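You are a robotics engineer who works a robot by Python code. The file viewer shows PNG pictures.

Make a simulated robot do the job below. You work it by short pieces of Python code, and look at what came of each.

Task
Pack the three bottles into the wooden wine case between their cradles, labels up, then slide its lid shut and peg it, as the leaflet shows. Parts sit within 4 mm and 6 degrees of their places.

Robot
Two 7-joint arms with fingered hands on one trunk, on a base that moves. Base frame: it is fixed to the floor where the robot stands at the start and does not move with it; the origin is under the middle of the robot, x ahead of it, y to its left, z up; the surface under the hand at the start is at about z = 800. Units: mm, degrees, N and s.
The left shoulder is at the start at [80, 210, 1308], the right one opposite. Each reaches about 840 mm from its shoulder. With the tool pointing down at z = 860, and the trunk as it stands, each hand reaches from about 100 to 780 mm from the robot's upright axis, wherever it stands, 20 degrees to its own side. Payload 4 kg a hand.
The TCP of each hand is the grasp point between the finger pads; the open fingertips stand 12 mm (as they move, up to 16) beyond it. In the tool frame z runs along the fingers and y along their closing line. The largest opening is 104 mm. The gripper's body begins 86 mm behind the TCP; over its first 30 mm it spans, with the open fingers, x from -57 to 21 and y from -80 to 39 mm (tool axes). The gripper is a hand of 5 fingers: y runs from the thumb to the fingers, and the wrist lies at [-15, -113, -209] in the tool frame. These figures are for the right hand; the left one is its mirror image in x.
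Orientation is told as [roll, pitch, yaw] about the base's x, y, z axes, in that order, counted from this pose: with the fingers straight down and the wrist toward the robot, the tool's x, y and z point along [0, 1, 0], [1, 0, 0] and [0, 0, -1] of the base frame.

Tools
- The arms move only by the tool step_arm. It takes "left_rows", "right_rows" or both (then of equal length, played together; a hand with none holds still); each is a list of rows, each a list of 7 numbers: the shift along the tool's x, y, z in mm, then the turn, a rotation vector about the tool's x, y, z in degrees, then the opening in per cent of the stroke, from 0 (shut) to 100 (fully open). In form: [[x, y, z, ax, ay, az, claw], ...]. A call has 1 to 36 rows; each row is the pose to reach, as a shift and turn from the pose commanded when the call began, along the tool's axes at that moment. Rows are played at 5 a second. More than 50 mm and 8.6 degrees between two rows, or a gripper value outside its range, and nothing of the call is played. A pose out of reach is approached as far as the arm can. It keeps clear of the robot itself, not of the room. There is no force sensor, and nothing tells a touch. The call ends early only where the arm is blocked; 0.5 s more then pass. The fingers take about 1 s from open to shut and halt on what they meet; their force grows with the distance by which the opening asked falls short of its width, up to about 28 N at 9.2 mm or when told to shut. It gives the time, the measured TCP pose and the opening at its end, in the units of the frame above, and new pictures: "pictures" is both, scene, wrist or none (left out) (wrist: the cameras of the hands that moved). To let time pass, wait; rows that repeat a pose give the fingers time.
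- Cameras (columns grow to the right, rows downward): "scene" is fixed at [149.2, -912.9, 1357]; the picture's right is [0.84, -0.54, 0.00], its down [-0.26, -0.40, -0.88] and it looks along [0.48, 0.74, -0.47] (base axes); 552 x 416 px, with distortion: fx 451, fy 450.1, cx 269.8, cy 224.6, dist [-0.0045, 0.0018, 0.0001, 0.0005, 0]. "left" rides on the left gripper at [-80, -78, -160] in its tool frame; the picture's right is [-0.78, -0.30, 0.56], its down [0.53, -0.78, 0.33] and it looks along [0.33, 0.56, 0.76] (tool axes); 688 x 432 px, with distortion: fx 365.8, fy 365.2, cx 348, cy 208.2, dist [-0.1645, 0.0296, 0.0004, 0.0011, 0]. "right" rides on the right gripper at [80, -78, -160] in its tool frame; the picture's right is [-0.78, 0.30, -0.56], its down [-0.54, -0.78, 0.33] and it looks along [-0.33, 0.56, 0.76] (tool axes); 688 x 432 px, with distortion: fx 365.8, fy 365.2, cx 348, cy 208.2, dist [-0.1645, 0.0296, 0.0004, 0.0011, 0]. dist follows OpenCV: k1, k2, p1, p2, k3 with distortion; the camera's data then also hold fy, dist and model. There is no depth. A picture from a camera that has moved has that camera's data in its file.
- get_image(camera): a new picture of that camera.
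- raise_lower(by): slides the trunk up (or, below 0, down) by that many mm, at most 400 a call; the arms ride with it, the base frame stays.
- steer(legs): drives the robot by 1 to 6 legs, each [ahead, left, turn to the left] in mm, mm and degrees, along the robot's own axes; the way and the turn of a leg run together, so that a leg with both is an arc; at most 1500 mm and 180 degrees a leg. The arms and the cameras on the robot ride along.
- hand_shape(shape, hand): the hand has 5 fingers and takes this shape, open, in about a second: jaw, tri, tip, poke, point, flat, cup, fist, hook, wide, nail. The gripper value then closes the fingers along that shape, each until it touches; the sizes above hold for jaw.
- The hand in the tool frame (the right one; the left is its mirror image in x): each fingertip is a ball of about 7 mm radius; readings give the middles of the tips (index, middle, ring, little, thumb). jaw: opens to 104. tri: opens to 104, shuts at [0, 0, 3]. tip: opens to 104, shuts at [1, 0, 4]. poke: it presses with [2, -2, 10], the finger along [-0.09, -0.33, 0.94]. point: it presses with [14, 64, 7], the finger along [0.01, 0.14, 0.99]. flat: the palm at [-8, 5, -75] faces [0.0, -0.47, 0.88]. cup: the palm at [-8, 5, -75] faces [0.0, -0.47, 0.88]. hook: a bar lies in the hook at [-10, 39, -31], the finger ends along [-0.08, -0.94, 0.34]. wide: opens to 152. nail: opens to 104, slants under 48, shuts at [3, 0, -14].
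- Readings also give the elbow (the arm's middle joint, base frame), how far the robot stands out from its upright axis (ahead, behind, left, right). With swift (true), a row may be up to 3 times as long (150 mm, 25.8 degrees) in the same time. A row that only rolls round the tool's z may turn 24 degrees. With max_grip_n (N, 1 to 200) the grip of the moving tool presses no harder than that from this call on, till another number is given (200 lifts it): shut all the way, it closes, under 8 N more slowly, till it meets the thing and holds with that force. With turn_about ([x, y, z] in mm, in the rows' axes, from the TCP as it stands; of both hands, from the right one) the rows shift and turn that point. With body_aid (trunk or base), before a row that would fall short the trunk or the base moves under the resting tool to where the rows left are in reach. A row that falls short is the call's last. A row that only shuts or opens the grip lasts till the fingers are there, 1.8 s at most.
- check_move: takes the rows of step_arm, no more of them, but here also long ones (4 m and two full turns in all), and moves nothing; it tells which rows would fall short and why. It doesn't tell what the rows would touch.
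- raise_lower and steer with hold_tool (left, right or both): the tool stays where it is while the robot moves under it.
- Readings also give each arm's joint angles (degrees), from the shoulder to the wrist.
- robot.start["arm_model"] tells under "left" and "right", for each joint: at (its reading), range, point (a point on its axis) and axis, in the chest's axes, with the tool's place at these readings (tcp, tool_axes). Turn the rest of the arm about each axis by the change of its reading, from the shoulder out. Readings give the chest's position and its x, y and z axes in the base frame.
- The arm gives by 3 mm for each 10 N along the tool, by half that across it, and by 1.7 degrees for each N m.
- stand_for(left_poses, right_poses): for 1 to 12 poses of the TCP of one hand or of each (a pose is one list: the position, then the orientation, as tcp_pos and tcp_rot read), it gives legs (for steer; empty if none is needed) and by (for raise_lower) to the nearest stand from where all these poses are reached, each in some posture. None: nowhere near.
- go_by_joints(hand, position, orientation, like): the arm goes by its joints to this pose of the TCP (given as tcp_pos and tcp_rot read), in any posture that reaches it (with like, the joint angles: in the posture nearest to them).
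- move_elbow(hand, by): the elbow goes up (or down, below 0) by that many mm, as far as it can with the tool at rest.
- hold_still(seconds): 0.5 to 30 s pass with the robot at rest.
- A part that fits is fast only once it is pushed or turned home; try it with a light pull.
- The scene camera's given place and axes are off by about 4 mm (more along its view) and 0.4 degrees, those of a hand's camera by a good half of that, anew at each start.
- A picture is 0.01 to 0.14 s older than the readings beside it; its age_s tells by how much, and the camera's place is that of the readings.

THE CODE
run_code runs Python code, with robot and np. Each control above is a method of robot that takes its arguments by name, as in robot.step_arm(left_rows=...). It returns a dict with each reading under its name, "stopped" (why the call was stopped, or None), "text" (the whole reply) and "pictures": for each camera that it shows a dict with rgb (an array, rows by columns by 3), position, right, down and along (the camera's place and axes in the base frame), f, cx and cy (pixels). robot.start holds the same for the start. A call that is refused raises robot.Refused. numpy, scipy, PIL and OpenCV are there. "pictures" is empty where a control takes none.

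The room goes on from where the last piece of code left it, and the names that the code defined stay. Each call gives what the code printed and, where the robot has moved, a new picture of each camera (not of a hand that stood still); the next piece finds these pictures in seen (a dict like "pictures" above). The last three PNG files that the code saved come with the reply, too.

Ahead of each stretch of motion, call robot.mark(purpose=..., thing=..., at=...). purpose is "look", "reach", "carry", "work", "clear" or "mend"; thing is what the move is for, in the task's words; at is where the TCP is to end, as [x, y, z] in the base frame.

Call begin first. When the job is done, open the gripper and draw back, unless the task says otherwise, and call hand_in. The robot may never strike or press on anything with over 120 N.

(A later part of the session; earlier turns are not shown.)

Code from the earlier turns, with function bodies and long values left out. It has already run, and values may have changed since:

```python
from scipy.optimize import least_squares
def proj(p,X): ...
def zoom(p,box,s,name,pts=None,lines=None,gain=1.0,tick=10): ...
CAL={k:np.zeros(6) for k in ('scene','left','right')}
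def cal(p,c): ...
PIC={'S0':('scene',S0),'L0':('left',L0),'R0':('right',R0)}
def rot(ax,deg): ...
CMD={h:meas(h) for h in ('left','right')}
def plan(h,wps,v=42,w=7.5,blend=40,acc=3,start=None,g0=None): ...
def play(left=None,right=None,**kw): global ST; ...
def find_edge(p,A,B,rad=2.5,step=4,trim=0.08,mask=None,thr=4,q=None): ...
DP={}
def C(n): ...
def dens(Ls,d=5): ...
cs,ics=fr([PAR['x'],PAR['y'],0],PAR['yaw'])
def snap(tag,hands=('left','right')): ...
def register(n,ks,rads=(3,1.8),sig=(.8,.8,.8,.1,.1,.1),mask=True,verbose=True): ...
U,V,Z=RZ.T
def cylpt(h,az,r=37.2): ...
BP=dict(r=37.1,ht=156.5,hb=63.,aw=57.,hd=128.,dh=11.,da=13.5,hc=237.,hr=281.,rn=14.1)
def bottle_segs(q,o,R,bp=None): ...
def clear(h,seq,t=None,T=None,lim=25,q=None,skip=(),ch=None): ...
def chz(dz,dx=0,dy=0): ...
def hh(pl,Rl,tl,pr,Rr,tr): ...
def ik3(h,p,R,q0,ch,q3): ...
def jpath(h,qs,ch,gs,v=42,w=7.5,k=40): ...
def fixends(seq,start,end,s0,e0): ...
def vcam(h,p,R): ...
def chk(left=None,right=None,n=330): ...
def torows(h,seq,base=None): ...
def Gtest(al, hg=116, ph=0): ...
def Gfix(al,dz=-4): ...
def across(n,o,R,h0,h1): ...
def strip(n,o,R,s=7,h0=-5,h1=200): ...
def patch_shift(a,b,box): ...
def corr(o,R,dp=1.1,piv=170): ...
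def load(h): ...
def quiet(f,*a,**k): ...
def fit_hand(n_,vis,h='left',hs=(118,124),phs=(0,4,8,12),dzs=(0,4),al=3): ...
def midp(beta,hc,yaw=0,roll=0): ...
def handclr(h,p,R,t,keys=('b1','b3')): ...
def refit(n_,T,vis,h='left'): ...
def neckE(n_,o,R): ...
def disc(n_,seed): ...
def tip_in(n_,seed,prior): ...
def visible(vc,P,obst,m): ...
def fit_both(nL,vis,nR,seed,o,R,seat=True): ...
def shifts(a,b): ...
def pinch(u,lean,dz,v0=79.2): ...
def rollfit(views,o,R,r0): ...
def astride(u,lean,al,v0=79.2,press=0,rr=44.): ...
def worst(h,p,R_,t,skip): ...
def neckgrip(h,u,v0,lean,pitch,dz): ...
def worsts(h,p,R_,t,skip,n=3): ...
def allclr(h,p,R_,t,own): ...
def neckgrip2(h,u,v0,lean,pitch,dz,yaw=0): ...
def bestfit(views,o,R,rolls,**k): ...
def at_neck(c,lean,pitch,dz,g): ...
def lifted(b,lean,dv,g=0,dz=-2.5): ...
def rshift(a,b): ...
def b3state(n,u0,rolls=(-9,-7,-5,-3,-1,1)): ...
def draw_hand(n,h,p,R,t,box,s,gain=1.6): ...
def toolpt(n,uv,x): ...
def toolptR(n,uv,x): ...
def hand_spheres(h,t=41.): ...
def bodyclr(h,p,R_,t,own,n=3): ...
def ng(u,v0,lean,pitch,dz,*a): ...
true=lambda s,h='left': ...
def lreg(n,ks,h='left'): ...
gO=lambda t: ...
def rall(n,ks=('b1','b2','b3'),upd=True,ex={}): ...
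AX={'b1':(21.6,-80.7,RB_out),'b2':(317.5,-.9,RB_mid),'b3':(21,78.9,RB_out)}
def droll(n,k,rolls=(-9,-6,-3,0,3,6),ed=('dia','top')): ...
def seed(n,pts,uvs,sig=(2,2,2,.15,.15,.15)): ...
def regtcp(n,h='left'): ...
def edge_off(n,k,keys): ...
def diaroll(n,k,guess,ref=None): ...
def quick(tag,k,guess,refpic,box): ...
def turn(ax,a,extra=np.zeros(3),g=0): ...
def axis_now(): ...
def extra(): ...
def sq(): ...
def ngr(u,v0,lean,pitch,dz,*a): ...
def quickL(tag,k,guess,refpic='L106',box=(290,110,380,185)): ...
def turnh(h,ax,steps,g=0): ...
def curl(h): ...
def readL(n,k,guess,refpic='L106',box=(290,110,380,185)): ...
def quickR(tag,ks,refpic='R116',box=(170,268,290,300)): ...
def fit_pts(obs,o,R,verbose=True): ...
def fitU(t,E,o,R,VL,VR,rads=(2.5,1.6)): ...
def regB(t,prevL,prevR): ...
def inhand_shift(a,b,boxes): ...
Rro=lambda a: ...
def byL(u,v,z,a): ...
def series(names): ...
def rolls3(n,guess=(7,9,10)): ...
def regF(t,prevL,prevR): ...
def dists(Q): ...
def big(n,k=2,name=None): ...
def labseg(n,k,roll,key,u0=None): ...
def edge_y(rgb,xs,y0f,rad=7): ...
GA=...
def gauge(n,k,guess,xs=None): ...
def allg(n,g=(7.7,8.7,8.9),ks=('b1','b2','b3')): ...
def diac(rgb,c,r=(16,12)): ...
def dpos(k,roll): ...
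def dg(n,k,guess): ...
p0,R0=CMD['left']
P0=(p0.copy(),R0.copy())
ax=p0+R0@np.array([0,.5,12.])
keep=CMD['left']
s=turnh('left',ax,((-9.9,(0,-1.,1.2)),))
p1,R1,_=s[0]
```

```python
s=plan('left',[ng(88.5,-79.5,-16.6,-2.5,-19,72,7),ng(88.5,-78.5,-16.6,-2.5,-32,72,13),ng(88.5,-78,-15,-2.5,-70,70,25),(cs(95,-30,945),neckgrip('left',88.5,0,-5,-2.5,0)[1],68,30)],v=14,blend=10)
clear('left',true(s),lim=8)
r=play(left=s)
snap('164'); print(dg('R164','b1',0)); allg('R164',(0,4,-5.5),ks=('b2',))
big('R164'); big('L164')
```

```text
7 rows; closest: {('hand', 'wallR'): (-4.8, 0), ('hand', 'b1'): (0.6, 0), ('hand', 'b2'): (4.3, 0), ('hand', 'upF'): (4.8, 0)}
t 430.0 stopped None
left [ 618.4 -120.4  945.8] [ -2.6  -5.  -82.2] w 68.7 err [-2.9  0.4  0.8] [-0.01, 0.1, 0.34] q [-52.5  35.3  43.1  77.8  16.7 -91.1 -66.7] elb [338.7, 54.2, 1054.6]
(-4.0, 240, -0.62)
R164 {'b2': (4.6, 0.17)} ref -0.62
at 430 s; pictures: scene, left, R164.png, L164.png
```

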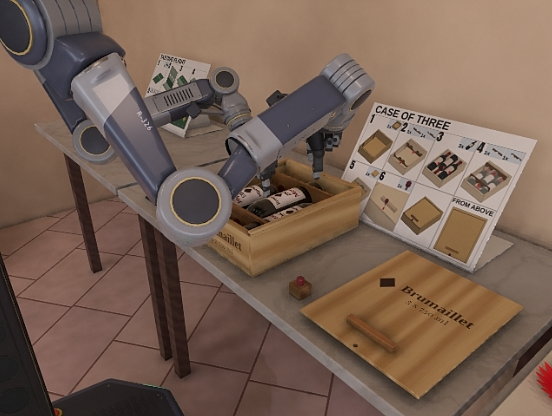

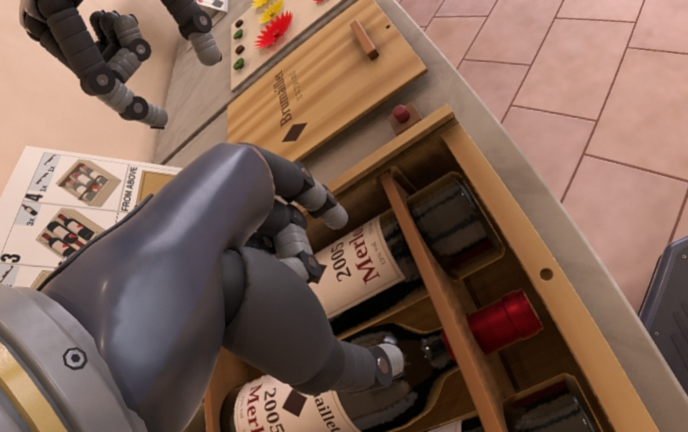

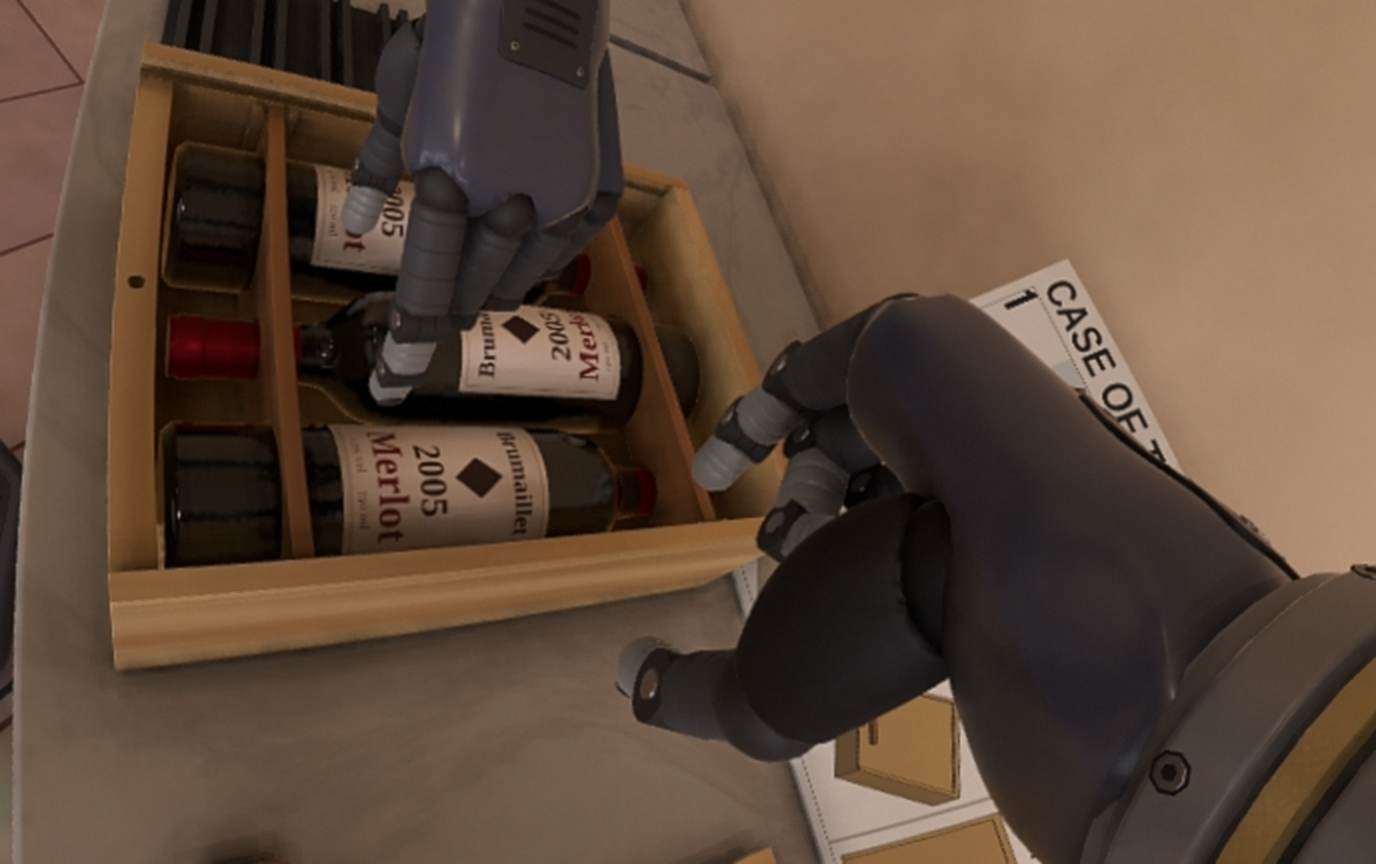

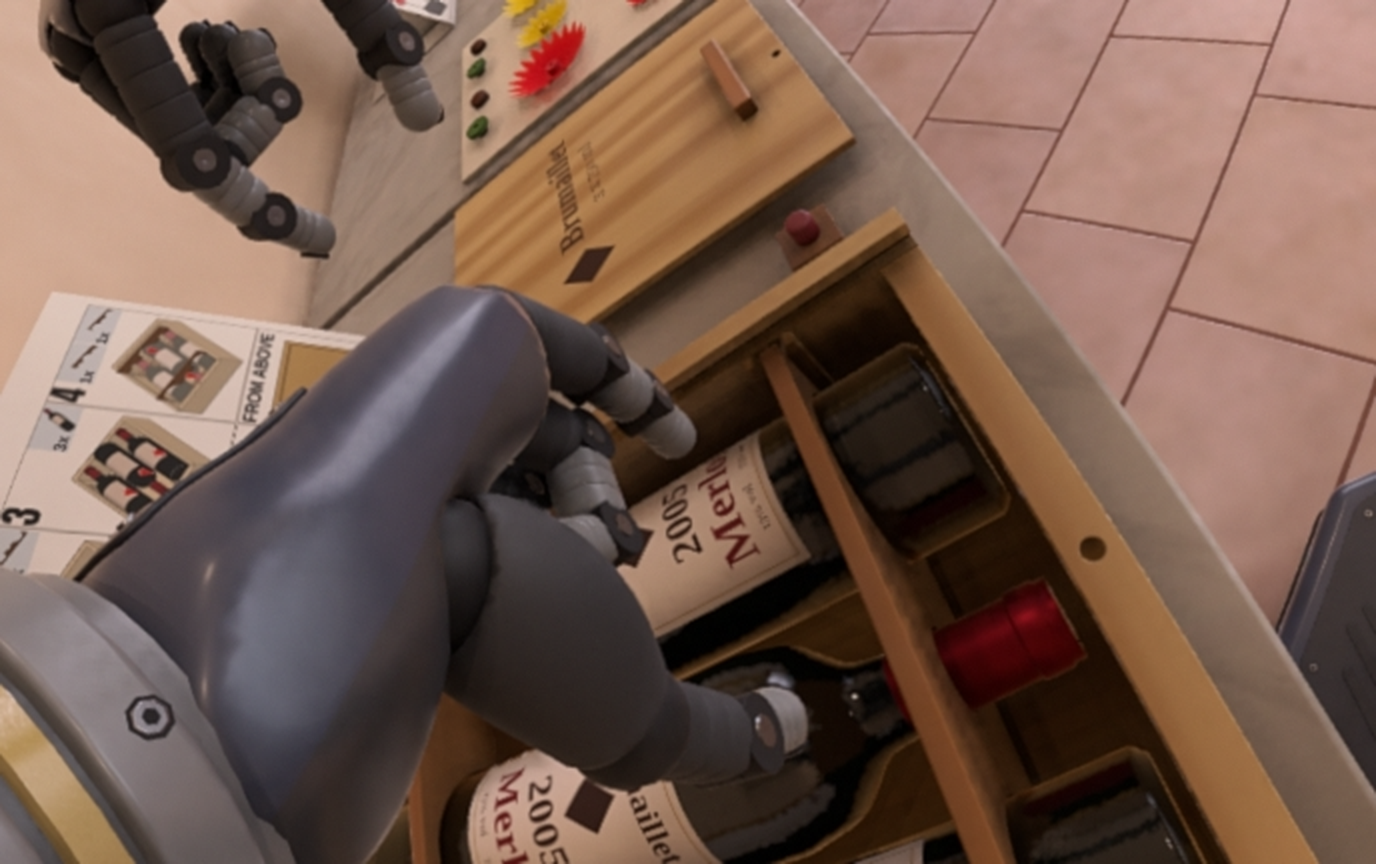

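```python
print(gauge('R164','b3',-6,np.arange(162,172)),gauge('R156','b3',-6,np.arange(162,172)),gauge('R153','b3',-5,np.arange(162,172)))
snap('164b',('right',)); print(gauge('R164b','b3',-6,np.arange(162,172)), dg('R164b','b1',-4),dg('R164b','b2',4))
# true roll from the close left picture
n='L164'
seed(n,[cs(7.86,0,898.4),cs(0,-133,911.6),cs(15.7,-123.1,898.4)],[(546.3,274.3),(447.3,103.5),(441,137)],sig=(1.5,1.5,1.5,.15,.15,.15))
register(n,[('fo',0.2,.98),('fi',0.2,.98),('oR',0.01,.3)],rads=(2.5,1.6),mask=False,sig=(1.5,1.5,1.5,.15,.15,.15))
droll(n,'b2',rolls=(0,3,6),ed=('dia',)); droll(n,'b1',rolls=(-7,-4,-1),ed=('side-1','bot'));
```

```text
(-9.4, 0.13, -0.6200000047683716) (-6.4, 0.08, -0.4399999976158142) (-5.7, 0.12, -0.5)
(-9.4, 0.13, -0.6200000047683716) (-4.4, 246, -0.62) (4.9, 139, -0.62)
L164 seed [ 0.3 -0.5 -1.6 -0.1 -0.  -0.1]
L164 [2.9, -1.3, 4.75, -0.05, 0.03, 0.02] [('fo', 60, -0.3), ('fi', 53, 0.3), ('oR', 33, 0.0)]
L164 b2 score 16 base [314.3  -0.9 851.3] top [ 19.3  -0.9 851.3] label roll 1.4
L164 b1 score 40 base [ 21.8 -80.7 851.3] top [316.8 -80.7 851.3] label roll -5.7
at 430 s; pictures: none, as the robot has not moved
```

```python
def joint(views,init,free_cam,edges,rads=(4,2.5,1.8),sig_cam=(2,2,2,.2,.2,.2),latsd=1.0,verbose=True,case_edges={}):
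    # init: k->(u0,v0,roll); edges: (n,k)->list
    ks=list(init); X={k:np.array([0,0,0,0,0.]) for k in ks}; base={n:DP[n].copy() for n in free_cam}
    def pose(k,x):
        u0,v0,ro=init[k]; Rn=AX[k][2]; sg=1 if k!='b2' else -1
        R=rot(Z,x[4])@rot(U,-(ro+x[3]))@Rn; mid_=cs(u0+sg*127+x[0],v0+x[1],851.3+x[2]); return mid_-R[:,2]*127,R
    x=np.zeros(5*len(ks)+6*len(free_cam))
    def unpack(x):
        P={k:pose(k,x[5*i:5*i+5]) for i,k in enumerate(ks)}; Q={}
        for n in views:
            if n in free_cam: j=5*len(ks)+6*free_cam.index(n); Q[n]=cal(PIC[n][1],CAL[PIC[n][0]]+base[n]+x[j:j+6])
            else: Q[n]=C(n)
        return P,Q
    for rad in rads:
        P,Q=unpack(x); ob=[]
        for (n,k),eds in edges.items():
            o,R=P[k]; E=bottle_segs(Q[n],o,R)
            for e in eds:
                e,tr=(e,(0,1)) if isinstance(e,str) else (e[0],e[1:]); sg=E.get(e,[])
                for j,(A,B) in enumerate(sg):
                    t0,t1=tr
                    if len(sg)>1:
                        if not(t0<=(j+.5)/len(sg)<=t1): continue
                        t0,t1=0,1
                    f=find_edge(PIC[n][1],o+R@(A+t0*(B-A)),o+R@(A+t1*(B-A)),rad=rad,q=Q[n],trim=.15 if len(sg)>1 else .04)
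                    if f:
                        t=t0+(t1-t0)*np.array([y[0] for y in f]); ob.append((n,k,e,A+np.outer(t,B-A),np.array([y[1] for y in f]),np.array([y[2] for y in f])))
        def ers(x):
            P,Q=unpack(x); return [((proj(Q[n],P[k][0]+L@P[k][1].T)-uv)*nr).sum(1) for n,k,e,L,uv,nr in ob]
        pri=np.r_[np.tile([4,latsd,.7,20,.25],len(ks)),np.tile(sig_cam,len(free_cam))]
        s=least_squares(lambda x:np.concatenate([e/(.4*np.sqrt(max(1,len(e)/3))) for e in ers(x)]+[x/pri]),x,loss='soft_l1',f_scale=1.5); x=s.x
    sd=np.sqrt(np.diag(np.linalg.inv(s.jac.T@s.jac)))
    for i,k in enumerate(ks): print(k,'u %.1f v %.1f z %.1f roll %.1f (sd %.1f)'%(init[k][0]+x[5*i],init[k][1]+x[5*i+1],851.3+x[5*i+2],init[k][2]+x[5*i+3],sd[5*i+3]))
    print('cam',x[5*len(ks):].round(2))
    if verbose:
        d={}
        for e,b in zip(ers(x),ob): d.setdefault(b[:3],[]).extend(e)
        print([(' '.join(k),len(v),round(float(np.mean(v)),1),round(float(np.std(v)),1)) for k,v in d.items()])
    return unpack(x)
DP['R156']=DP['R142'].copy(); register('R156',[('oL',0,.6),('oR',0,.8),('iR',0.02,.8),'fo','fi'],rads=(3,1.8),mask=False)
DP['L156']=np.zeros(6)
def dcent(k,u0,v0,ro):
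    Rn=AX[k][2]; R=rot(U,-ro)@Rn; return cs(u0,v0,851.3)+R@cylpt(BP['hd'],0,BP['r']-.7)
pts=[dcent('b1',22.3,-80.7,10.3),dcent('b2',316.6,-.9,3.5),dcent('b3',23,78.9,-6)]
print(proj(C('L156'),np.array(pts)).round(1))
big('L156'); big('R156')
```

```text
R156 [-0.05, -0.11, 1.48, 0.07, -0.05, -0.02] [('oL', 48, 0.0), ('oR', 60, 0.0), ('iR', 60, -0.0), ('fo', 59, -0.2), ('fi', 58, 0.2)]
[[447.4  67.6]
 [464.2 225.7]
 [642.8 329.1]]
at 430 s; pictures: L156.png, R156.png
```

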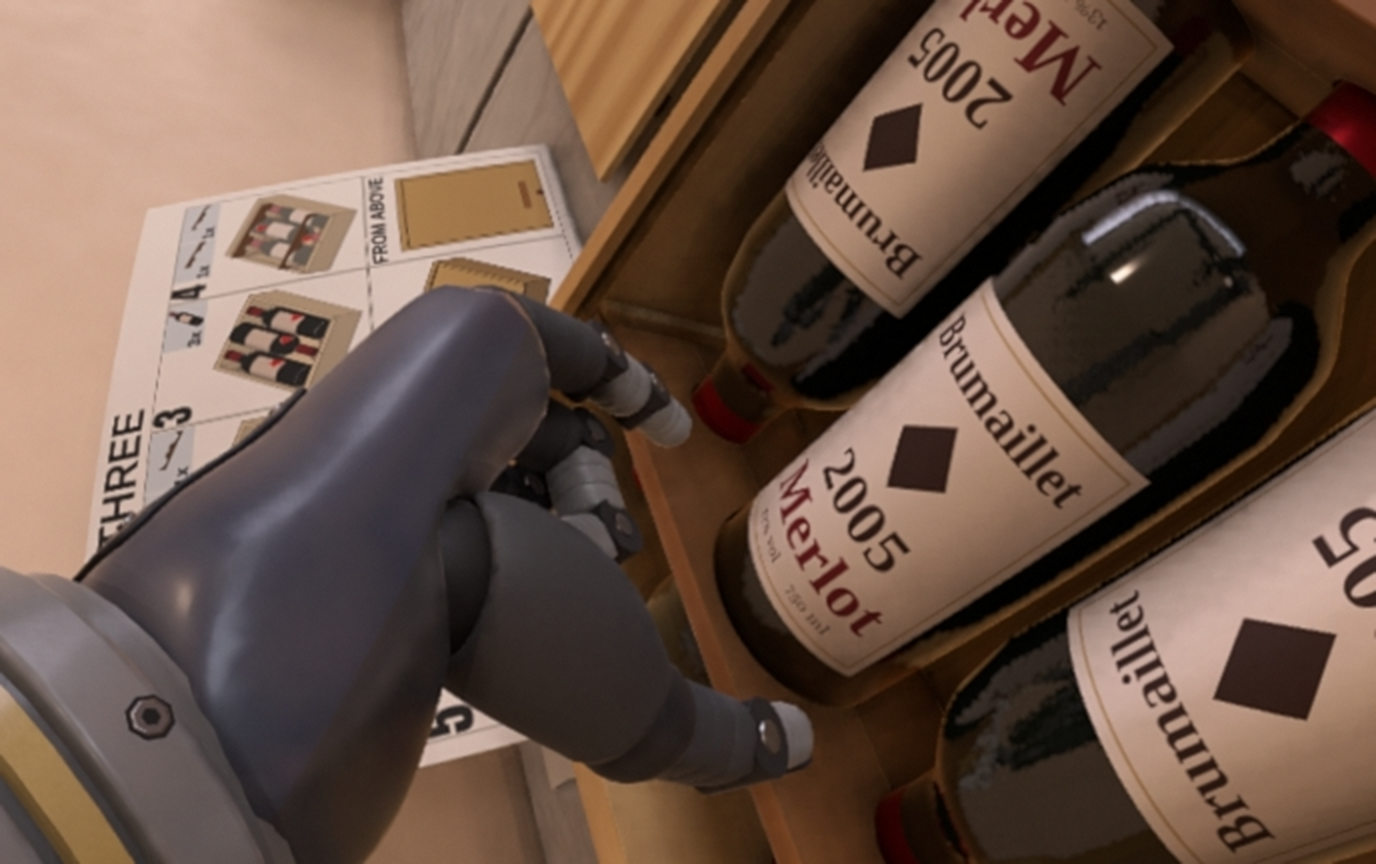

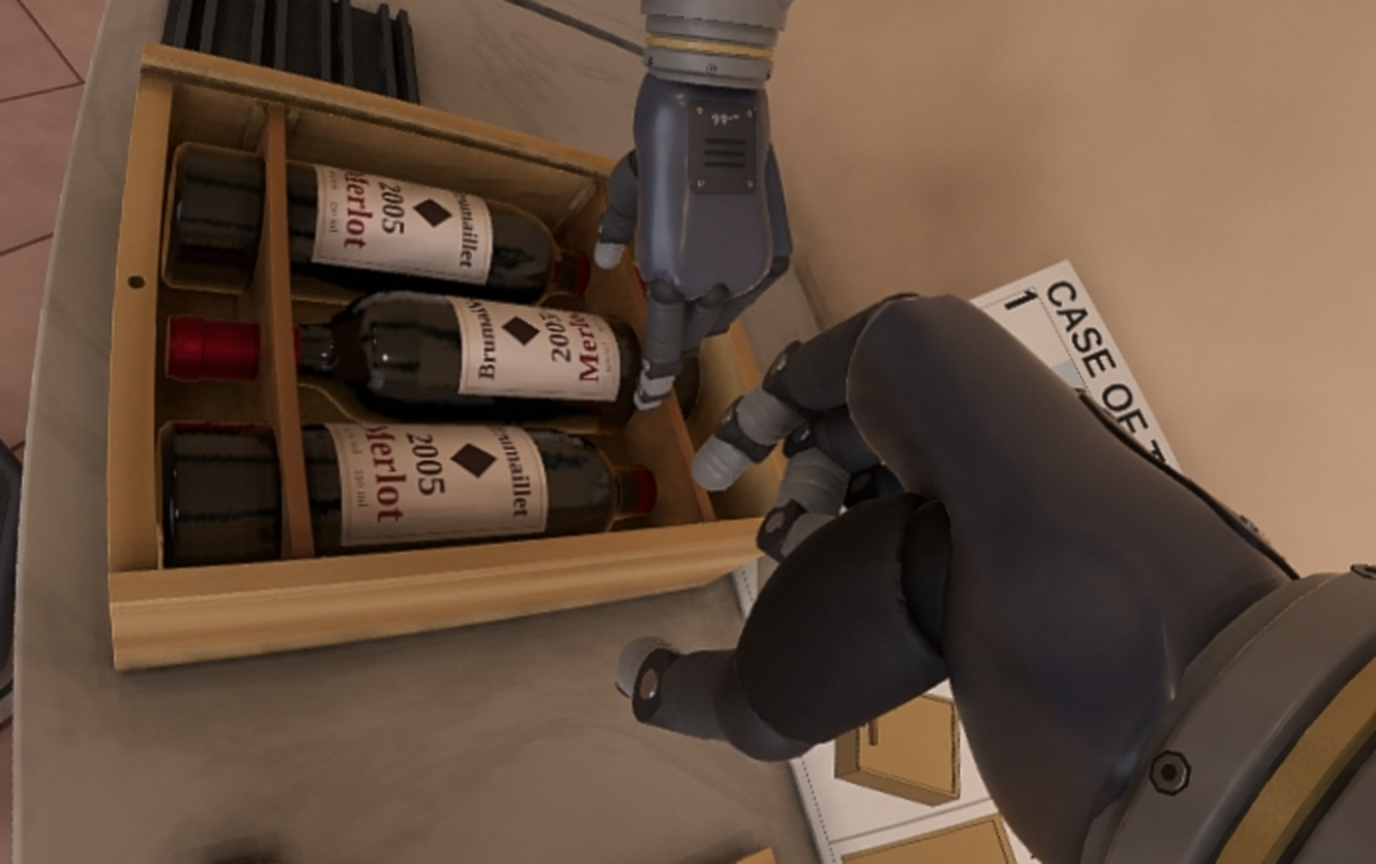

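```python
seed('L156',pts,[(446.5,68),(461,229.5),(637.3,334.3)],sig=(3,3,3,.15,.15,.15))
ED={('L156','b1'):['dia','top','side+1','side-1','bodyMid+1'],('L156','b2'):['dia','top','bot','side+1','side-1','bodyMid+1','bodyMid-1'],('L156','b3'):['dia','top','bodyMid+1'],
    ('R156','b1'):['dia','top','bot','side+1','bodyMid-1'],('R156','b2'):['dia','top','bot','side-1','bodyMid+1'],('R156','b3'):['dia','top','bot','side+1','bodyMid-1']}
ED[('L156','b2')].remove('bodyMid+1')
P,Q=joint(['L156','R156'],{'b1':(22.3,-80,10.),'b2':(316.6,0,3.5),'b3':(23,80,-6)},['L156','R156'],ED,sig_cam=(1.,1.,1.,.12,.12,.12))
def bl(q,o,R): return dens([o+np.array(s)@R.T for v in bottle_segs(q,o,R).values() for s in v])
zoom(Q['L156'],(330,0,688,432),3,'z.png',lines=sum([bl(Q['L156'],*P[k]) for k in P],[]),gain=1.4)
zoom(Q['R156'],(70,60,350,300),4,'z2.png',lines=sum([bl(Q['R156'],*P[k]) for k in P],[]),gain=1.4)
```

```text
L156 seed [ 1.7 -2.  -0.1  0.3  0.1  0.3]
b1 u 22.8 v -79.6 z 850.8 roll 9.1 (sd 0.3)
b2 u 317.6 v -0.5 z 851.0 roll 3.3 (sd 0.2)
b3 u 24.5 v 80.1 z 851.7 roll -8.0 (sd 0.2)
cam [-0.  -0.1  0.   0.1  0.2 -0.5  0.3 -0.3 -0.6  0.  -0.   0.1]
[('L156 b1 dia', 25, 0.0, 0.3), ('L156 b1 top', 20, 0.1, 0.1), ('L156 b1 side-1', 48, 0.8, 0.2), ('L156 b1 bodyMid+1', 26, -0.3, 0.2), ('L156 b2 dia', 28, 0.1, 0.6), ('L156 b2 top', 28, -0.1, 0.1), ('L156 b2 bot', 22, 0.3, 0.1), ('L156 b2 side+1', 44, -0.6, 0.1), ('L156 b2 bodyMid-1', 37, 0.5, 0.1), ('L156 b3 dia', 43, 0.2, 0.4), ('L156 b3 top', 29, 0.2, 0.6), ('L156 b3 bodyMid+1', 37, 1.2, 0.4), ('R156 b1 dia', 13, 0.0, 0.2), ('R156 b1 top', 20, 0.0, 0.1), ('R156 b1 bot', 20, 0.1, 0.2), ('R156 b1 side+1', 25, -0.8, 0.1), ('R156 b1 bodyMid-1', 19, 0.4, 0.2), ('R156 b2 dia', 10, 0.0, 0.4), ('R156 b2 top', 18, 0.2, 0.1), ('R156 b2 bot', 18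, 0.1, 0.1), ('R156 b2 side-1', 19, 0.4, 0.1), ('R156 b2 bodyMid+1', 18, -0.7, 0.1), ('R156 b3 dia', 10, -0.1, 0.3), ('R156 b3 top', 20, 0.0, 0.2), ('R156 b3 bot', 19, 0.1, 0.1), ('R156 b3 side+1', 21, -0.0, 0.3), ('R156 b3 bodyMid-1', 19, -0.5, 0.3)]
at 430 s; pictures: z.png, z2.png
```

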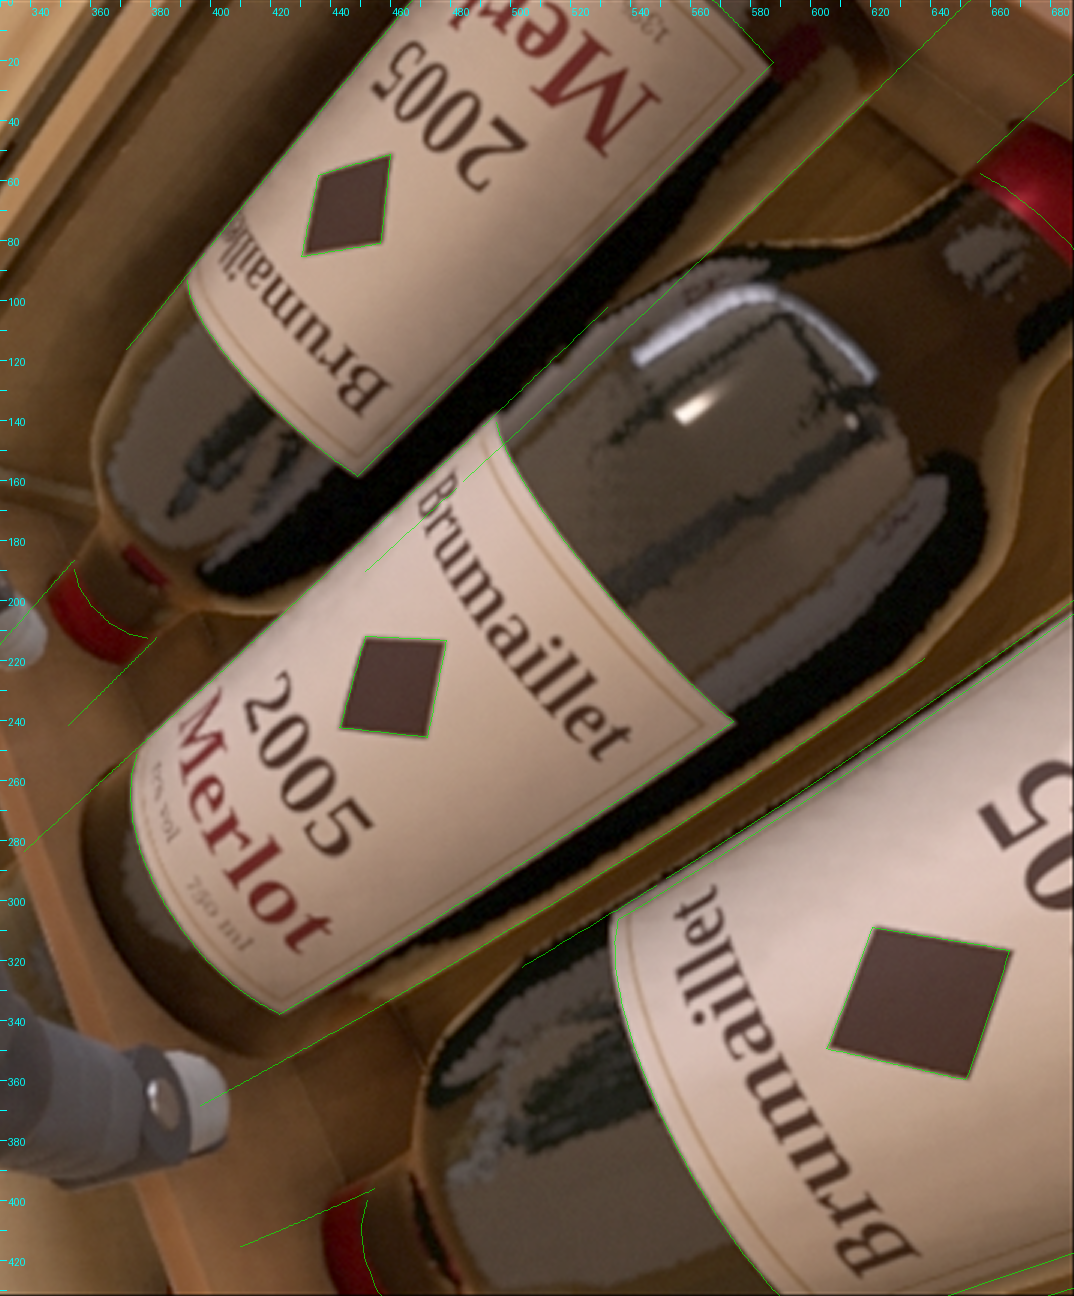

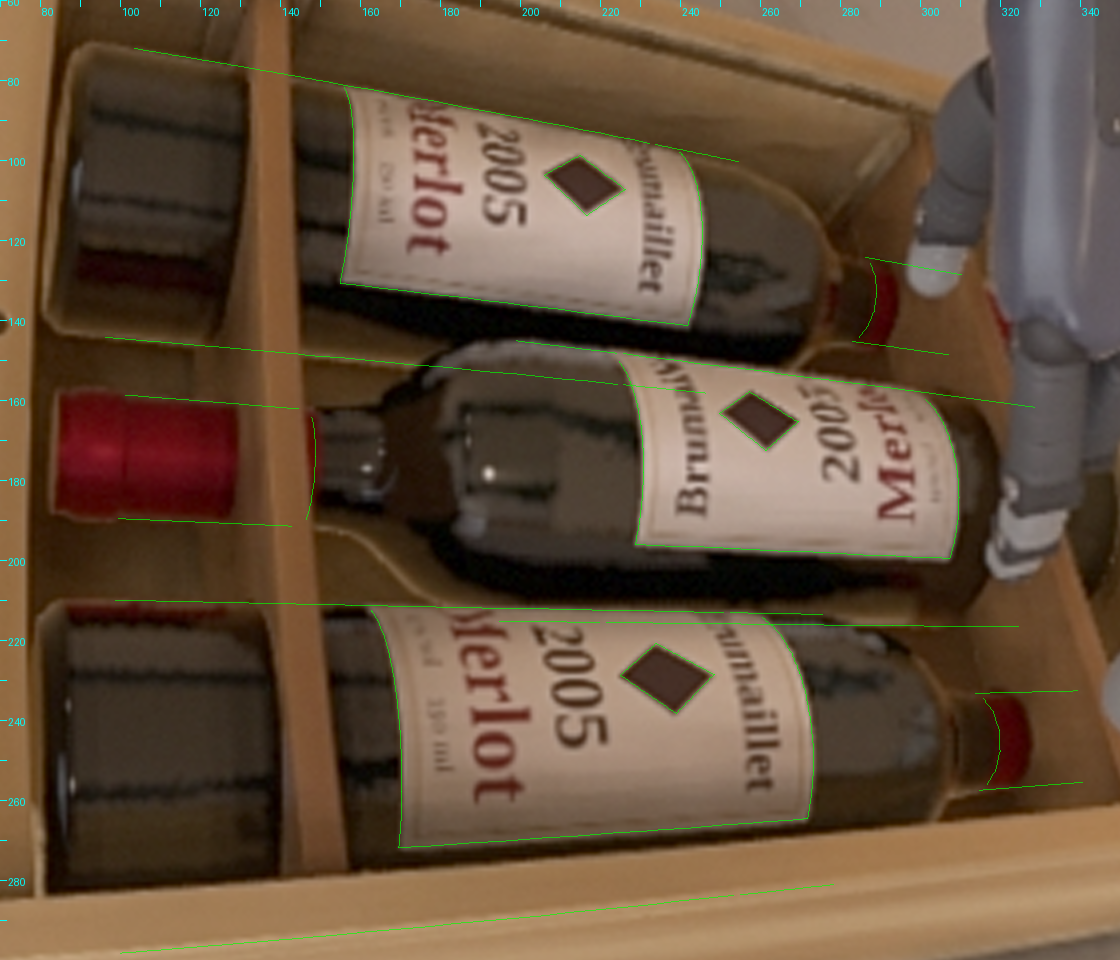

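```python
BP0=dict(BP)
import io,contextlib
def run(dr,daw,pair='156',init=None,verbose=False):
    BP['r']=BP0['r']+dr; BP['aw']=BP0['aw']+daw
    ed={(n[0]+pair,k):v for (n,k),v in ED.items()}
    try: return joint(['L'+pair,'R'+pair],init or {'b1':(22.8,-80,9.3),'b2':(317.6,0,3.3),'b3':(24,80,-7.5)},['L'+pair,'R'+pair],ed,sig_cam=(1.,1.,1.,.12,.12,.12),verbose=verbose,rads=(3,1.8))
    finally: BP.update(BP0)
for dr,daw in ((.3,.3),(.5,0),(0,.8)):
    print(dr,daw); run(dr,daw,verbose=True)
```

```text
0.3 0.3
b1 u 22.6 v -79.8 z 850.8 roll 9.1 (sd 0.2)
b2 u 317.4 v -0.5 z 850.9 roll 3.3 (sd 0.2)
b3 u 24.3 v 80.4 z 851.5 roll -8.0 (sd 0.2)
cam [-0.2  0.4 -0.6 -0.   0.1 -0.4  0.9  0.1 -1.  -0.   0.1  0.1]
[('L156 b1 dia', 25, 0.0, 0.3), ('L156 b1 top', 20, 0.1, 0.1), ('L156 b1 side-1', 48, 0.3, 0.2), ('L156 b1 bodyMid+1', 26, -0.2, 0.2), ('L156 b2 dia', 28, 0.0, 0.6), ('L156 b2 top', 28, -0.0, 0.1), ('L156 b2 bot', 22, 0.2, 0.1), ('L156 b2 side+1', 45, -0.0, 0.1), ('L156 b2 bodyMid-1', 37, 0.2, 0.1), ('L156 b3 dia', 43, 0.2, 0.5), ('L156 b3 top', 29, 0.2, 0.6), ('L156 b3 bodyMid+1', 37, 1.3, 0.4), ('R156 b1 dia', 13, 0.0, 0.3), ('R156 b1 top', 20, 0.0, 0.1), ('R156 b1 bot', 20, 0.0, 0.2), ('R156 b1 side+1', 25, -0.4, 0.1), ('R156 b1 bodyMid-1', 19, 0.3, 0.1), ('R156 b2 dia', 10, 0.0, 0.3), ('R156 b2 top', 18, 0.2, 0.1), ('R156 b2 bot', 18, 0.0, 0.1), ('R156 b2 side-1', 19, 0.1, 0.1), ('R156 b2 bodyMid+1', 17, -0.5, 0.1), ('R156 b3 dia', 10, -0.1, 0.3), ('R156 b3 top', 20, 0.1, 0.3), ('R156 b3 bot', 19, 0.1, 0.1), ('R156 b3 side+1', 21, 0.2, 0.3), ('R156 b3 bodyMid-1', 19, -0.6, 0.3)]
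0.5 0
b1 u 22.5 v -79.9 z 850.7 roll 9.0 (sd 0.2)
b2 u 317.3 v -0.5 z 850.8 roll 3.2 (sd 0.2)
b3 u 24.3 v 80.6 z 851.4 roll -8.1 (sd 0.2)
cam [-0.3  0.4 -0.8 -0.1  0.1 -0.4  1.   0.2 -1.3 -0.1  0.1  0.1]
[('L156 b1 dia', 25, 0.0, 0.3), ('L156 b1 top', 20, 0.1, 0.1), ('L156 b1 side-1', 48, 0.2, 0.2), ('L156 b1 bodyMid+1', 26, -0.2, 0.2), ('L156 b2 dia', 28, 0.0, 0.6), ('L156 b2 top', 28, -0.0, 0.1), ('L156 b2 bot', 21, 0.2, 0.1), ('L156 b2 side+1', 45, 0.1, 0.1), ('L156 b2 bodyMid-1', 37, 0.2, 0.1), ('L156 b3 dia', 43, 0.2, 0.5), ('L156 b3 top', 29, 0.3, 0.7), ('L156 b3 bodyMid+1', 38, 1.4, 0.4), ('R156 b1 dia', 14, 0.0, 0.2), ('R156 b1 top', 20, 0.0, 0.1), ('R156 b1 bot', 20, 0.0, 0.2), ('R156 b1 side+1', 25, -0.4, 0.1), ('R156 b1 bodyMid-1', 19, 0.2, 0.1), ('R156 b2 dia', 10, -0.0, 0.3), ('R156 b2 top', 18, 0.2, 0.1), ('R156 b2 bot', 18, 0.0, 0.1), ('R156 b2 side-1', 19, 0.1, 0.1), ('R156 b2 bodyMid+1', 17, -0.4, 0.1), ('R156 b3 dia', 10, -0.1, 0.3), ('R156 b3 top', 20, 0.1, 0.3), ('R156 b3 bot', 20, 0.1, 0.4), ('R156 b3 side+1', 21, 0.2, 0.2), ('R156 b3 bodyMid-1', 19, -0.7, 0.3)]
0 0.8
b1 u 22.7 v -79.7 z 850.8 roll 9.1 (sd 0.3)
b2 u 317.5 v -0.5 z 850.9 roll 3.4 (sd 0.2)
b3 u 24.4 v 80.2 z 851.7 roll -7.7 (sd 0.2)
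cam [ 0.   0.3 -0.3  0.   0.1 -0.4  0.7  0.  -0.8 -0.   0.   0.1]
[('L156 b1 dia', 25, 0.1, 0.3), ('L156 b1 top', 20, 0.1, 0.1), ('L156 b1 side-1', 48, 0.3, 0.2), ('L156 b1 bodyMid+1', 26, -0.3, 0.2), ('L156 b2 dia', 28, 0.1, 0.6), ('L156 b2 top', 28, -0.0, 0.1), ('L156 b2 bot', 22, 0.3, 0.1), ('L156 b2 side+1', 44, -0.1, 0.1), ('L156 b2 bodyMid-1', 37, 0.4, 0.1), ('L156 b3 dia', 43, 0.3, 0.4), ('L156 b3 top', 29, 0.2, 0.6), ('L156 b3 bodyMid+1', 35, 1.2, 0.4), ('R156 b1 dia', 13, 0.0, 0.3), ('R156 b1 top', 20, 0.0, 0.1), ('R156 b1 bot', 20, 0.0, 0.2), ('R156 b1 side+1', 25, -0.4, 0.1), ('R156 b1 bodyMid-1', 19, 0.4, 0.1), ('R156 b2 dia', 10, 0.0, 0.3), ('R156 b2 top', 18, 0.2, 0.1), ('R156 b2 bot', 18, 0.0, 0.1), ('R156 b2 side-1', 19, 0.1, 0.1), ('R156 b2 bodyMid+1', 18, -0.6, 0.1), ('R156 b3 dia', 10, -0.1, 0.2), ('R156 b3 top', 20, 0.1, 0.3), ('R156 b3 bot', 19, 0.1, 0.1), ('R156 b3 side+1', 21, 0.2, 0.3), ('R156 b3 bodyMid-1', 19, -0.5, 0.3)]
at 430 s; pictures: none, as the robot has not moved
```

```python
ED[('L156','b3')]=['dia','top']
run(.35,.3,verbose=True)
pts=[dcent('b1',22.6,-79.8,9.),dcent('b2',317,-.5,8.7),dcent('b3',24,80,-6.5)]
seed('L153',pts,[(429.3,51.5),(438.5,218.3),(614.8,325)],sig=(3,3,3,.15,.15,.15))
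DP['R153']=DP['R142'].copy(); register('R153',[('oL',0,.6),('oR',0,.8),('iR',0.02,.8),'fo','fi'],rads=(3,1.8),mask=False)
run(.35,.3,'153',{'b1':(22.6,-80,9.),'b2':(317,0,8.7),'b3':(24,80,-6.5)},verbose=True);
```

```text
b1 u 23.0 v -79.4 z 850.5 roll 9.0 (sd 0.3)
b2 u 317.7 v -0.1 z 850.9 roll 3.2 (sd 0.2)
b3 u 24.5 v 79.2 z 851.8 roll -5.7 (sd 0.3)
cam [ 0.1  0.3 -0.5  0.1  0.2 -0.6  0.8 -0.3 -0.9 -0.   0.   0.1]
[('L156 b1 dia', 25, 0.0, 0.3), ('L156 b1 top', 20, 0.1, 0.1), ('L156 b1 side-1', 48, 0.2, 0.3), ('L156 b1 bodyMid+1', 26, -0.1, 0.2), ('L156 b2 dia', 28, 0.0, 0.5), ('L156 b2 top', 28, -0.0, 0.1), ('L156 b2 bot', 22, 0.2, 0.1), ('L156 b2 side+1', 45, 0.1, 0.1), ('L156 b2 bodyMid-1', 37, 0.1, 0.1), ('L156 b3 dia', 43, 0.1, 0.2), ('L156 b3 top', 30, 0.0, 0.1), ('R156 b1 dia', 14, 0.0, 0.2), ('R156 b1 top', 20, 0.1, 0.1), ('R156 b1 bot', 20, -0.0, 0.2), ('R156 b1 side+1', 25, -0.4, 0.1), ('R156 b1 bodyMid-1', 19, 0.2, 0.1), ('R156 b2 dia', 10, 0.0, 0.3), ('R156 b2 top', 18, 0.2, 0.1), ('R156 b2 bot', 18, 0.0, 0.1), ('R156 b2 side-1', 19, 0.1, 0.1), ('R156 b2 bodyMid+1', 17, -0.5, 0.1), ('R156 b3 dia', 10, -0.0, 0.2), ('R156 b3 top', 18, 0.0, 0.1), ('R156 b3 bot', 18, 0.2, 0.1), ('R156 b3 side+1', 21, -0.1, 0.1), ('R156 b3 bodyMid-1', 19, 0.0, 0.2)]
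L153 seed [ 0.1 -2.8 -1.2  0.2  0.1  0.1]
R153 [0.02, -0.0, 1.57, 0.07, -0.06, -0.01] [('oL', 48, 0.0), ('oR', 60, -0.0), ('iR', 60, -0.0), ('fo', 59, -0.2), ('fi', 58, 0.2)]
b1 u 23.0 v -79.2 z 850.6 roll 9.0 (sd 0.3)
b2 u 317.4 v -0.4 z 850.9 roll 9.3 (sd 0.2)
b3 u 24.6 v 79.2 z 852.0 roll -4.9 (sd 0.2)
cam [ 0.5  0.4 -0.2  0.1  0.2 -0.3  0.8 -0.4 -0.8 -0.   0.   0.1]
[('L153 b1 dia', 25, -0.0, 0.3), ('L153 b1 top', 18, 0.1, 0.1), ('L153 b1 side-1', 50, 0.2, 0.3), ('L153 b1 bodyMid+1', 23, -0.2, 0.2), ('L153 b2 dia', 29, 0.0, 0.6), ('L153 b2 top', 29, 0.0, 0.1), ('L153 b2 bot', 20, 0.2, 0.1), ('L153 b2 side+1', 47, 0.1, 0.1), ('L153 b2 bodyMid-1', 39, 0.0, 0.1), ('L153 b3 dia', 51, 0.0, 0.2), ('L153 b3 top', 29, 0.1, 0.1), ('R153 b1 dia', 14, 0.0, 0.2), ('R153 b1 top', 20, 0.1, 0.1), ('R153 b1 bot', 20, -0.0, 0.2), ('R153 b1 side+1', 25, -0.4, 0.1), ('R153 b1 bodyMid-1', 21, 0.2, 0.2), ('R153 b2 dia', 10, 0.0, 0.3), ('R153 b2 top', 17, 0.3, 0.1), ('R153 b2 bot', 18, -0.1, 0.5), ('R153 b2 side-1', 19, 0.1, 0.1), ('R153 b2 bodyMid+1', 18, -0.6, 0.1), ('R153 b3 dia', 10, -0.0, 0.2), ('R153 b3 top', 18, 0.0, 0.1), ('R153 b3 bot', 18, 0.2, 0.1), ('R153 b3 side+1', 21, -0.1, 0.1), ('R153 b3 bodyMid-1', 18, -0.0, 0.2)]
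at 430 s; pictures: none, as the robot has not moved
```

```python
def edge_up(rgb,xs,y0f,rad=3): return edge_y(255-rgb,xs,y0f,rad)
def lin(a): return lambda x:a[0,1]+(x-a[0,0])*(a[1,1]-a[0,1])/(a[1,0]-a[0,0])
SIL={'b1':('bodyMid-1',np.arange(249,261)),'b2':('bodyMid+1',np.arange(264,272)),'b3':('bodyMid-1',np.arange(238,241))}
TRU={'b1':(23,-79.3,850.6,9.0),'b2':(317.5,-.3,850.9,9.3),'b3':(24.6,79.2,852,-4.9)}   # in R153
Q153=C('R153')
def feat(k,key,dv=0,dro=0):
    u0,v0,z0,ro=TRU[k]; R=rot(U,-(ro+dro))@AX[k][2]; o=cs(u0,v0+dv,z0); sg=bottle_segs(Q153,o,R)[key]
    return np.array([proj(Q153,o+np.array(s)@R.T) for s in sg])
REFE={'b1':(('iR',),np.arange(240,275)),'b2':None}
def camshift(n):
    DP[n]=DP['R153'].copy(); keep=PIC[n]; PIC[n]=('right',dict(PIC['R153'][1],rgb=keep[1]['rgb']))
    register(n,[('oL',0,.2),('oL',.9,1),('oR',0,.8),('iR',0.02,.8),'fo','fi'],rads=(2.5,),mask=False,verbose=False); q=C(n); PIC[n]=keep; return q
def tg(n,k,guess,xs=None,xe=None):
    q=camshift(n); rgb=PIC[n][1]['rgb']; ref=PIC['R153'][1]['rgb']; key,xs0=SIL[k]; xs=xs0 if xs is None else xs
    u0,v0,z0,ro=TRU[k]; Pm=cs(150 if k!='b2' else 190,v0,875)[None]; cy=(proj(q,Pm)-proj(Q153,Pm))[0,1]
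    f=lin(feat(k,key)[0]); ds=np.median(edge_up(rgb,xs,f)-edge_up(ref,xs,f))-cy
    sv=np.mean(lin(feat(k,key,1)[0])(xs)-f(xs)); dv=ds/sv
    if k=='b1':
        g=lambda dv,dro:feat(k,'dia',dv,dro)[:,0].mean(0); d=diac(rgb,g(0,guess-ro))[0][1]-diac(ref,g(0,0))[0][1]-cy; model=lambda dro:g(dv,dro)[1]-g(0,0)[1]
    else:
        ke=GA[k][0]; xe=GA[k][1] if xe is None else xe; g=lambda dv,dro:lin(feat(k,ke,dv,dro)[0])
        d=np.median(edge_y(rgb,xe,g(0,guess-ro),4)-edge_y(ref,xe,g(0,0),3))-cy; model=lambda dro:np.mean(g(dv,dro)(xe)-g(0,0)(xe))
    rr=np.arange(-12,13,3.)-ro; m=np.array([model(r_) for r_ in rr])
    return round(float(ro+np.interp(d,m[::-1],rr[::-1])),1),round(float(v0+dv),1)
import time; t0=time.time()
GA['b2']=('side-1',np.arange(266,290),8.7)
for n,g in (('R142',9),('R154',9),('R155',2),('R156',3),('R157',3),('R158',3),('R159',3),('R160',4),('R162',4),('R163',4),('R164',4)): print(n,'b2',tg(n,'b2',g))
for n,g in (('R142',7),('R148',9),('R156',9),('R158',9),('R159',4),('R160',8),('R161',8),('R162',0),('R163',-2),('R164',-4)): print(n,'b1',tg(n,'b1',g))
print(time.time()-t0)
zoom(PIC['R163'][1],(130,140,330,300),5,'z.png',gain=1.5)
```

```text
Traceback (most recent call last):
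  File "code312", line 14, in tg
    q=camshift(n); rgb=PIC[n][1]['rgb']; ref=PIC['R153'][1]['rgb']; key,xs0=SIL[k]; xs=xs0 if xs is None else xs
  File "code312", line 12, in camshift
    register(n,[('oL',0,.2),('oL',.9,1),('oR',0,.8),('iR',0.02,.8),'fo','fi'],rads=(2.5,),mask=False,verbose=False); q=C(n); PIC[n]=keep; return q
    ~~~~~~~~^^^^^^^^^^^^^^^^^^^^^^^^^^^^^^^^^^^^^^^^^^^^^^^^^^^^^^^^^^^^^^^^^^^^^^^^^^^^^^^^^^^^^^^^^^^^^^^^^^^^^^^
  File "code31", line 8, in register
    f=find_edge(p,A,B,rad=rad,q=C(n),mask=m)
  File "code16", line 32, in find_edge
    im=lin(p); H_,W_=im.shape[:2]; out=[]; d=np.arange(-rad-.5,rad+.51,.125)
                     ^^^^^^^^
AttributeError: 'function' object has no attribute 'shape'
at 430 s; pictures: none, as the robot has not moved
```

```python
import linecache,re
line2=lin
import ast
src=''.join(linecache.cache['code16'][2]); tree=ast.parse(src)
for nd in tree.body:
    if isinstance(nd,ast.FunctionDef) and nd.name=='lin': code_=ast.get_source_segment(src,nd); print(code_); exec(code_)
# restore the picture entry that the failed call left swapped
print(np.allclose(PIC['R142'][1]['position'],PIC['R153'][1]['position']), [k for k in PIC['R153'][1].keys()])
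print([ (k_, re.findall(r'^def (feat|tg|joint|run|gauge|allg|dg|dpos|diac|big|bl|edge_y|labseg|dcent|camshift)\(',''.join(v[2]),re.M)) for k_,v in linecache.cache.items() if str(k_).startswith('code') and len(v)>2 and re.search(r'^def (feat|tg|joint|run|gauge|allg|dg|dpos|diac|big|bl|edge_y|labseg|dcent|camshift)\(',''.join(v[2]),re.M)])
```

```text
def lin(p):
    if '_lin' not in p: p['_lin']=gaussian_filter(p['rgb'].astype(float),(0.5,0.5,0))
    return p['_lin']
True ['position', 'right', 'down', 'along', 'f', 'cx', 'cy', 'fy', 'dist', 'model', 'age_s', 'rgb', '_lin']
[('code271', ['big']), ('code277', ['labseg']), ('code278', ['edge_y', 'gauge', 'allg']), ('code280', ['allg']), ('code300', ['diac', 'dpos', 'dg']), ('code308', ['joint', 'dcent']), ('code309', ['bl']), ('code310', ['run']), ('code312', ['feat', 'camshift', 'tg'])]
at 430 s; pictures: none, as the robot has not moved
```

```python
PIC['R142'][1].pop('_lin',None); register('R142',[('oL',0,.6),('oR',0,.8),('iR',0.02,.8),'fo','fi'],rads=(3,1.8),mask=False)
def camshift(n):
    keep=PIC[n]; d=dict(PIC['R153'][1],rgb=keep[1]['rgb']); d.pop('_lin',None); PIC['tmp']=('right',d); DP['tmp']=DP['R153'].copy()
    register('tmp',[('oL',0,.2),('oL',.9,1),('oR',0,.8),('iR',0.02,.8),'fo','fi'],rads=(2.5,),mask=False,verbose=False); return C('tmp')
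Q153=C('R153'); Q0=camshift('R153')
def tg(n,k,guess,xs=None,xe=None,q=None):
    q=q or camshift(n); rgb=PIC[n][1]['rgb']; ref=PIC['R153'][1]['rgb']; key,xs0=SIL[k]; xs=xs0 if xs is None else xs
    u0,v0,z0,ro=TRU[k]; Pm=cs(150 if k!='b2' else 190,v0,875)[None]; cy=(proj(q,Pm)-proj(Q0,Pm))[0,1]
    f=line2(feat(k,key)[0]); ds=np.median(edge_up(rgb,xs,f)-edge_up(ref,xs,f))-cy
    sv=np.mean(line2(feat(k,key,1)[0])(xs)-f(xs)); dv=ds/sv
    if k=='b1':
        g=lambda dv,dro:feat(k,'dia',dv,dro)[:,0].mean(0); d=diac(rgb,g(0,guess-ro))[0][1]-diac(ref,g(0,0))[0][1]-cy; model=lambda dv,dro:g(dv,dro)[1]-g(0,0)[1]
    else:
        ke=GA[k][0]; xe=GA[k][1] if xe is None else xe; g=lambda dv,dro:line2(feat(k,ke,dv,dro)[0])
        d=np.median(edge_y(rgb,xe,g(0,guess-ro),4)-edge_y(ref,xe,g(0,0),3))-cy; model=lambda dv,dro:np.mean(g(dv,dro)(xe)-g(0,0)(xe))
    rr=np.arange(-12,13,4.)-ro; out=[]
    for dv_ in (dv,{'b1':-80,'b2':-.5,'b3':80}[k]-v0):
        m=np.array([model(dv_,r_) for r_ in rr]); out.append(round(float(ro+np.interp(d,m[::-1],rr[::-1])),1))
    return 'roll %.1f v %.1f | if centred %.1f | cam %.2f'%(out[0],v0+dv,out[1],cy)
t0=time.time()
for n,g in (('R142',9),('R154',9),('R155',2),('R156',3),('R157',3),('R158',3),('R159',3),('R160',4),('R162',4),('R163',4),('R164',4)): print(n,'b2',tg(n,'b2',g))
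for n,g in (('R142',7),('R148',9),('R156',9),('R159',4),('R160',8),('R161',8),('R162',0),('R163',-2),('R164',-4)): print(n,'b1',tg(n,'b1',g))
for n,g in (('R142',9),('R145',9),('R146',1),('R147',0),('R148',3),('R150',1),('R151',-3),('R152',-5),('R156',-6)): print(n,'b3',tg(n,'b3',g))
print(time.time()-t0)
zoom(PIC['R163'][1],(130,140,330,300),5,'z.png',gain=1.5)
```

```text
R142 [-0.1, -0.26, 1.7, 0.08, -0.08, -0.03] [('oL', 20, 0.1), ('oR', 60, 0.0), ('iR', 60, -0.0), ('fo', 59, -0.1), ('fi', 52, 0.1)]
R142 b2 roll 9.3 v -0.8 | if centred 8.9 | cam -0.00
R154 b2 roll 9.2 v -0.8 | if centred 8.9 | cam -0.32
R155 b2 roll 2.9 v -2.1 | if centred 0.5 | cam -0.86
R156 b2 roll 3.6 v -1.0 | if centred 2.8 | cam -0.58
R157 b2 roll 4.2 v -1.0 | if centred 3.5 | cam -0.35
R158 b2 roll 3.6 v -0.2 | if centred 4.1 | cam -0.41
R159 b2 roll 4.1 v -0.3 | if centred 4.4 | cam 0.25
R160 b2 roll 4.2 v -0.2 | if centred 4.6 | cam -0.10
R162 b2 roll 4.1 v -0.1 | if centred 4.7 | cam -0.34
R163 b2 roll 4.0 v -0.0 | if centred 4.7 | cam 0.68
R164 b2 roll 4.3 v -0.1 | if centred 5.0 | cam -0.34
R142 b1 roll 5.5 v -79.1 | if centred 7.1 | cam 0.18
R148 b1 roll 8.5 v -79.6 | if centred 9.2 | cam -0.40
R156 b1 roll 8.9 v -79.5 | if centred 9.7 | cam -0.30
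R159 b1 roll 3.1 v -79.6 | if centred 3.8 | cam 0.43
R160 b1 roll 6.5 v -79.1 | if centred 7.9 | cam 0.02
R161 b1 roll 6.5 v -79.0 | if centred 8.1 | cam 0.09
R162 b1 roll -1.5 v -79.5 | if centred -0.7 | cam -0.22
R163 b1 roll 2.5 v -79.0 | if centred 4.0 | cam 1.04
R164 b1 roll -4.8 v -80.1 | if centred -4.9 | cam -0.24
R142 b3 roll 9.6 v 78.4 | if centred 7.7 | cam -0.02
R145 b3 roll 10.8 v 77.7 | if centred 8.1 | cam 0.01
R146 b3 roll 4.4 v 76.2 | if centred -0.2 | cam -0.37
R147 b3 roll 0.7 v 78.4 | if centred -1.3 | cam -0.30
R148 b3 roll 3.0 v 79.2 | if centred 2.0 | cam -0.36
R150 b3 roll 4.2 v 76.6 | if centred 0.1 | cam -0.40
code278:6: RuntimeWarning: invalid value encountered in scalar divide
  i=int(np.argmax(d)); lo,hi=max(0,i-12),min(len(d),i+13); w=np.clip(d[lo:hi],0,None)**2; out.append((ys[lo:hi]*w).sum()/w.sum())
Traceback (most recent call last):
  File "code315", line 18, in tg
    m=np.array([model(dv_,r_) for r_ in rr]); out.append(round(float(ro+np.interp(d,m[::-1],rr[::-1])),1))
                ~~~~~^^^^^^^^
  File "code315", line 15, in <lambda>
    d=np.median(edge_y(rgb,xe,g(0,guess-ro),4)-edge_y(ref,xe,g(0,0),3))-cy; model=lambda dv,dro:np.mean(g(dv,dro)(xe)-g(0,0)(xe))
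                                                                                                        ~^^^^^^^^
  File "code315", line 14, in <lambda>
    ke=GA[k][0]; xe=GA[k][1] if xe is None else xe; g=lambda dv,dro:line2(feat(k,ke,dv,dro)[0])
                                                                          ~~~~^^^^^^^^^^^^^
  File "code312", line 7, in feat
    u0,v0,z0,ro=TRU[k]; R=rot(U,-(ro+dro))@AX[k][2]; o=cs(u0,v0+dv,z0); sg=bottle_segs(Q153,o,R)[key]
                                                                           ~~~~~~~~~~~~~~~~~~~~~^^^^^
KeyError: 'side+1'
at 430 s; pictures: none, as the robot has not moved
```

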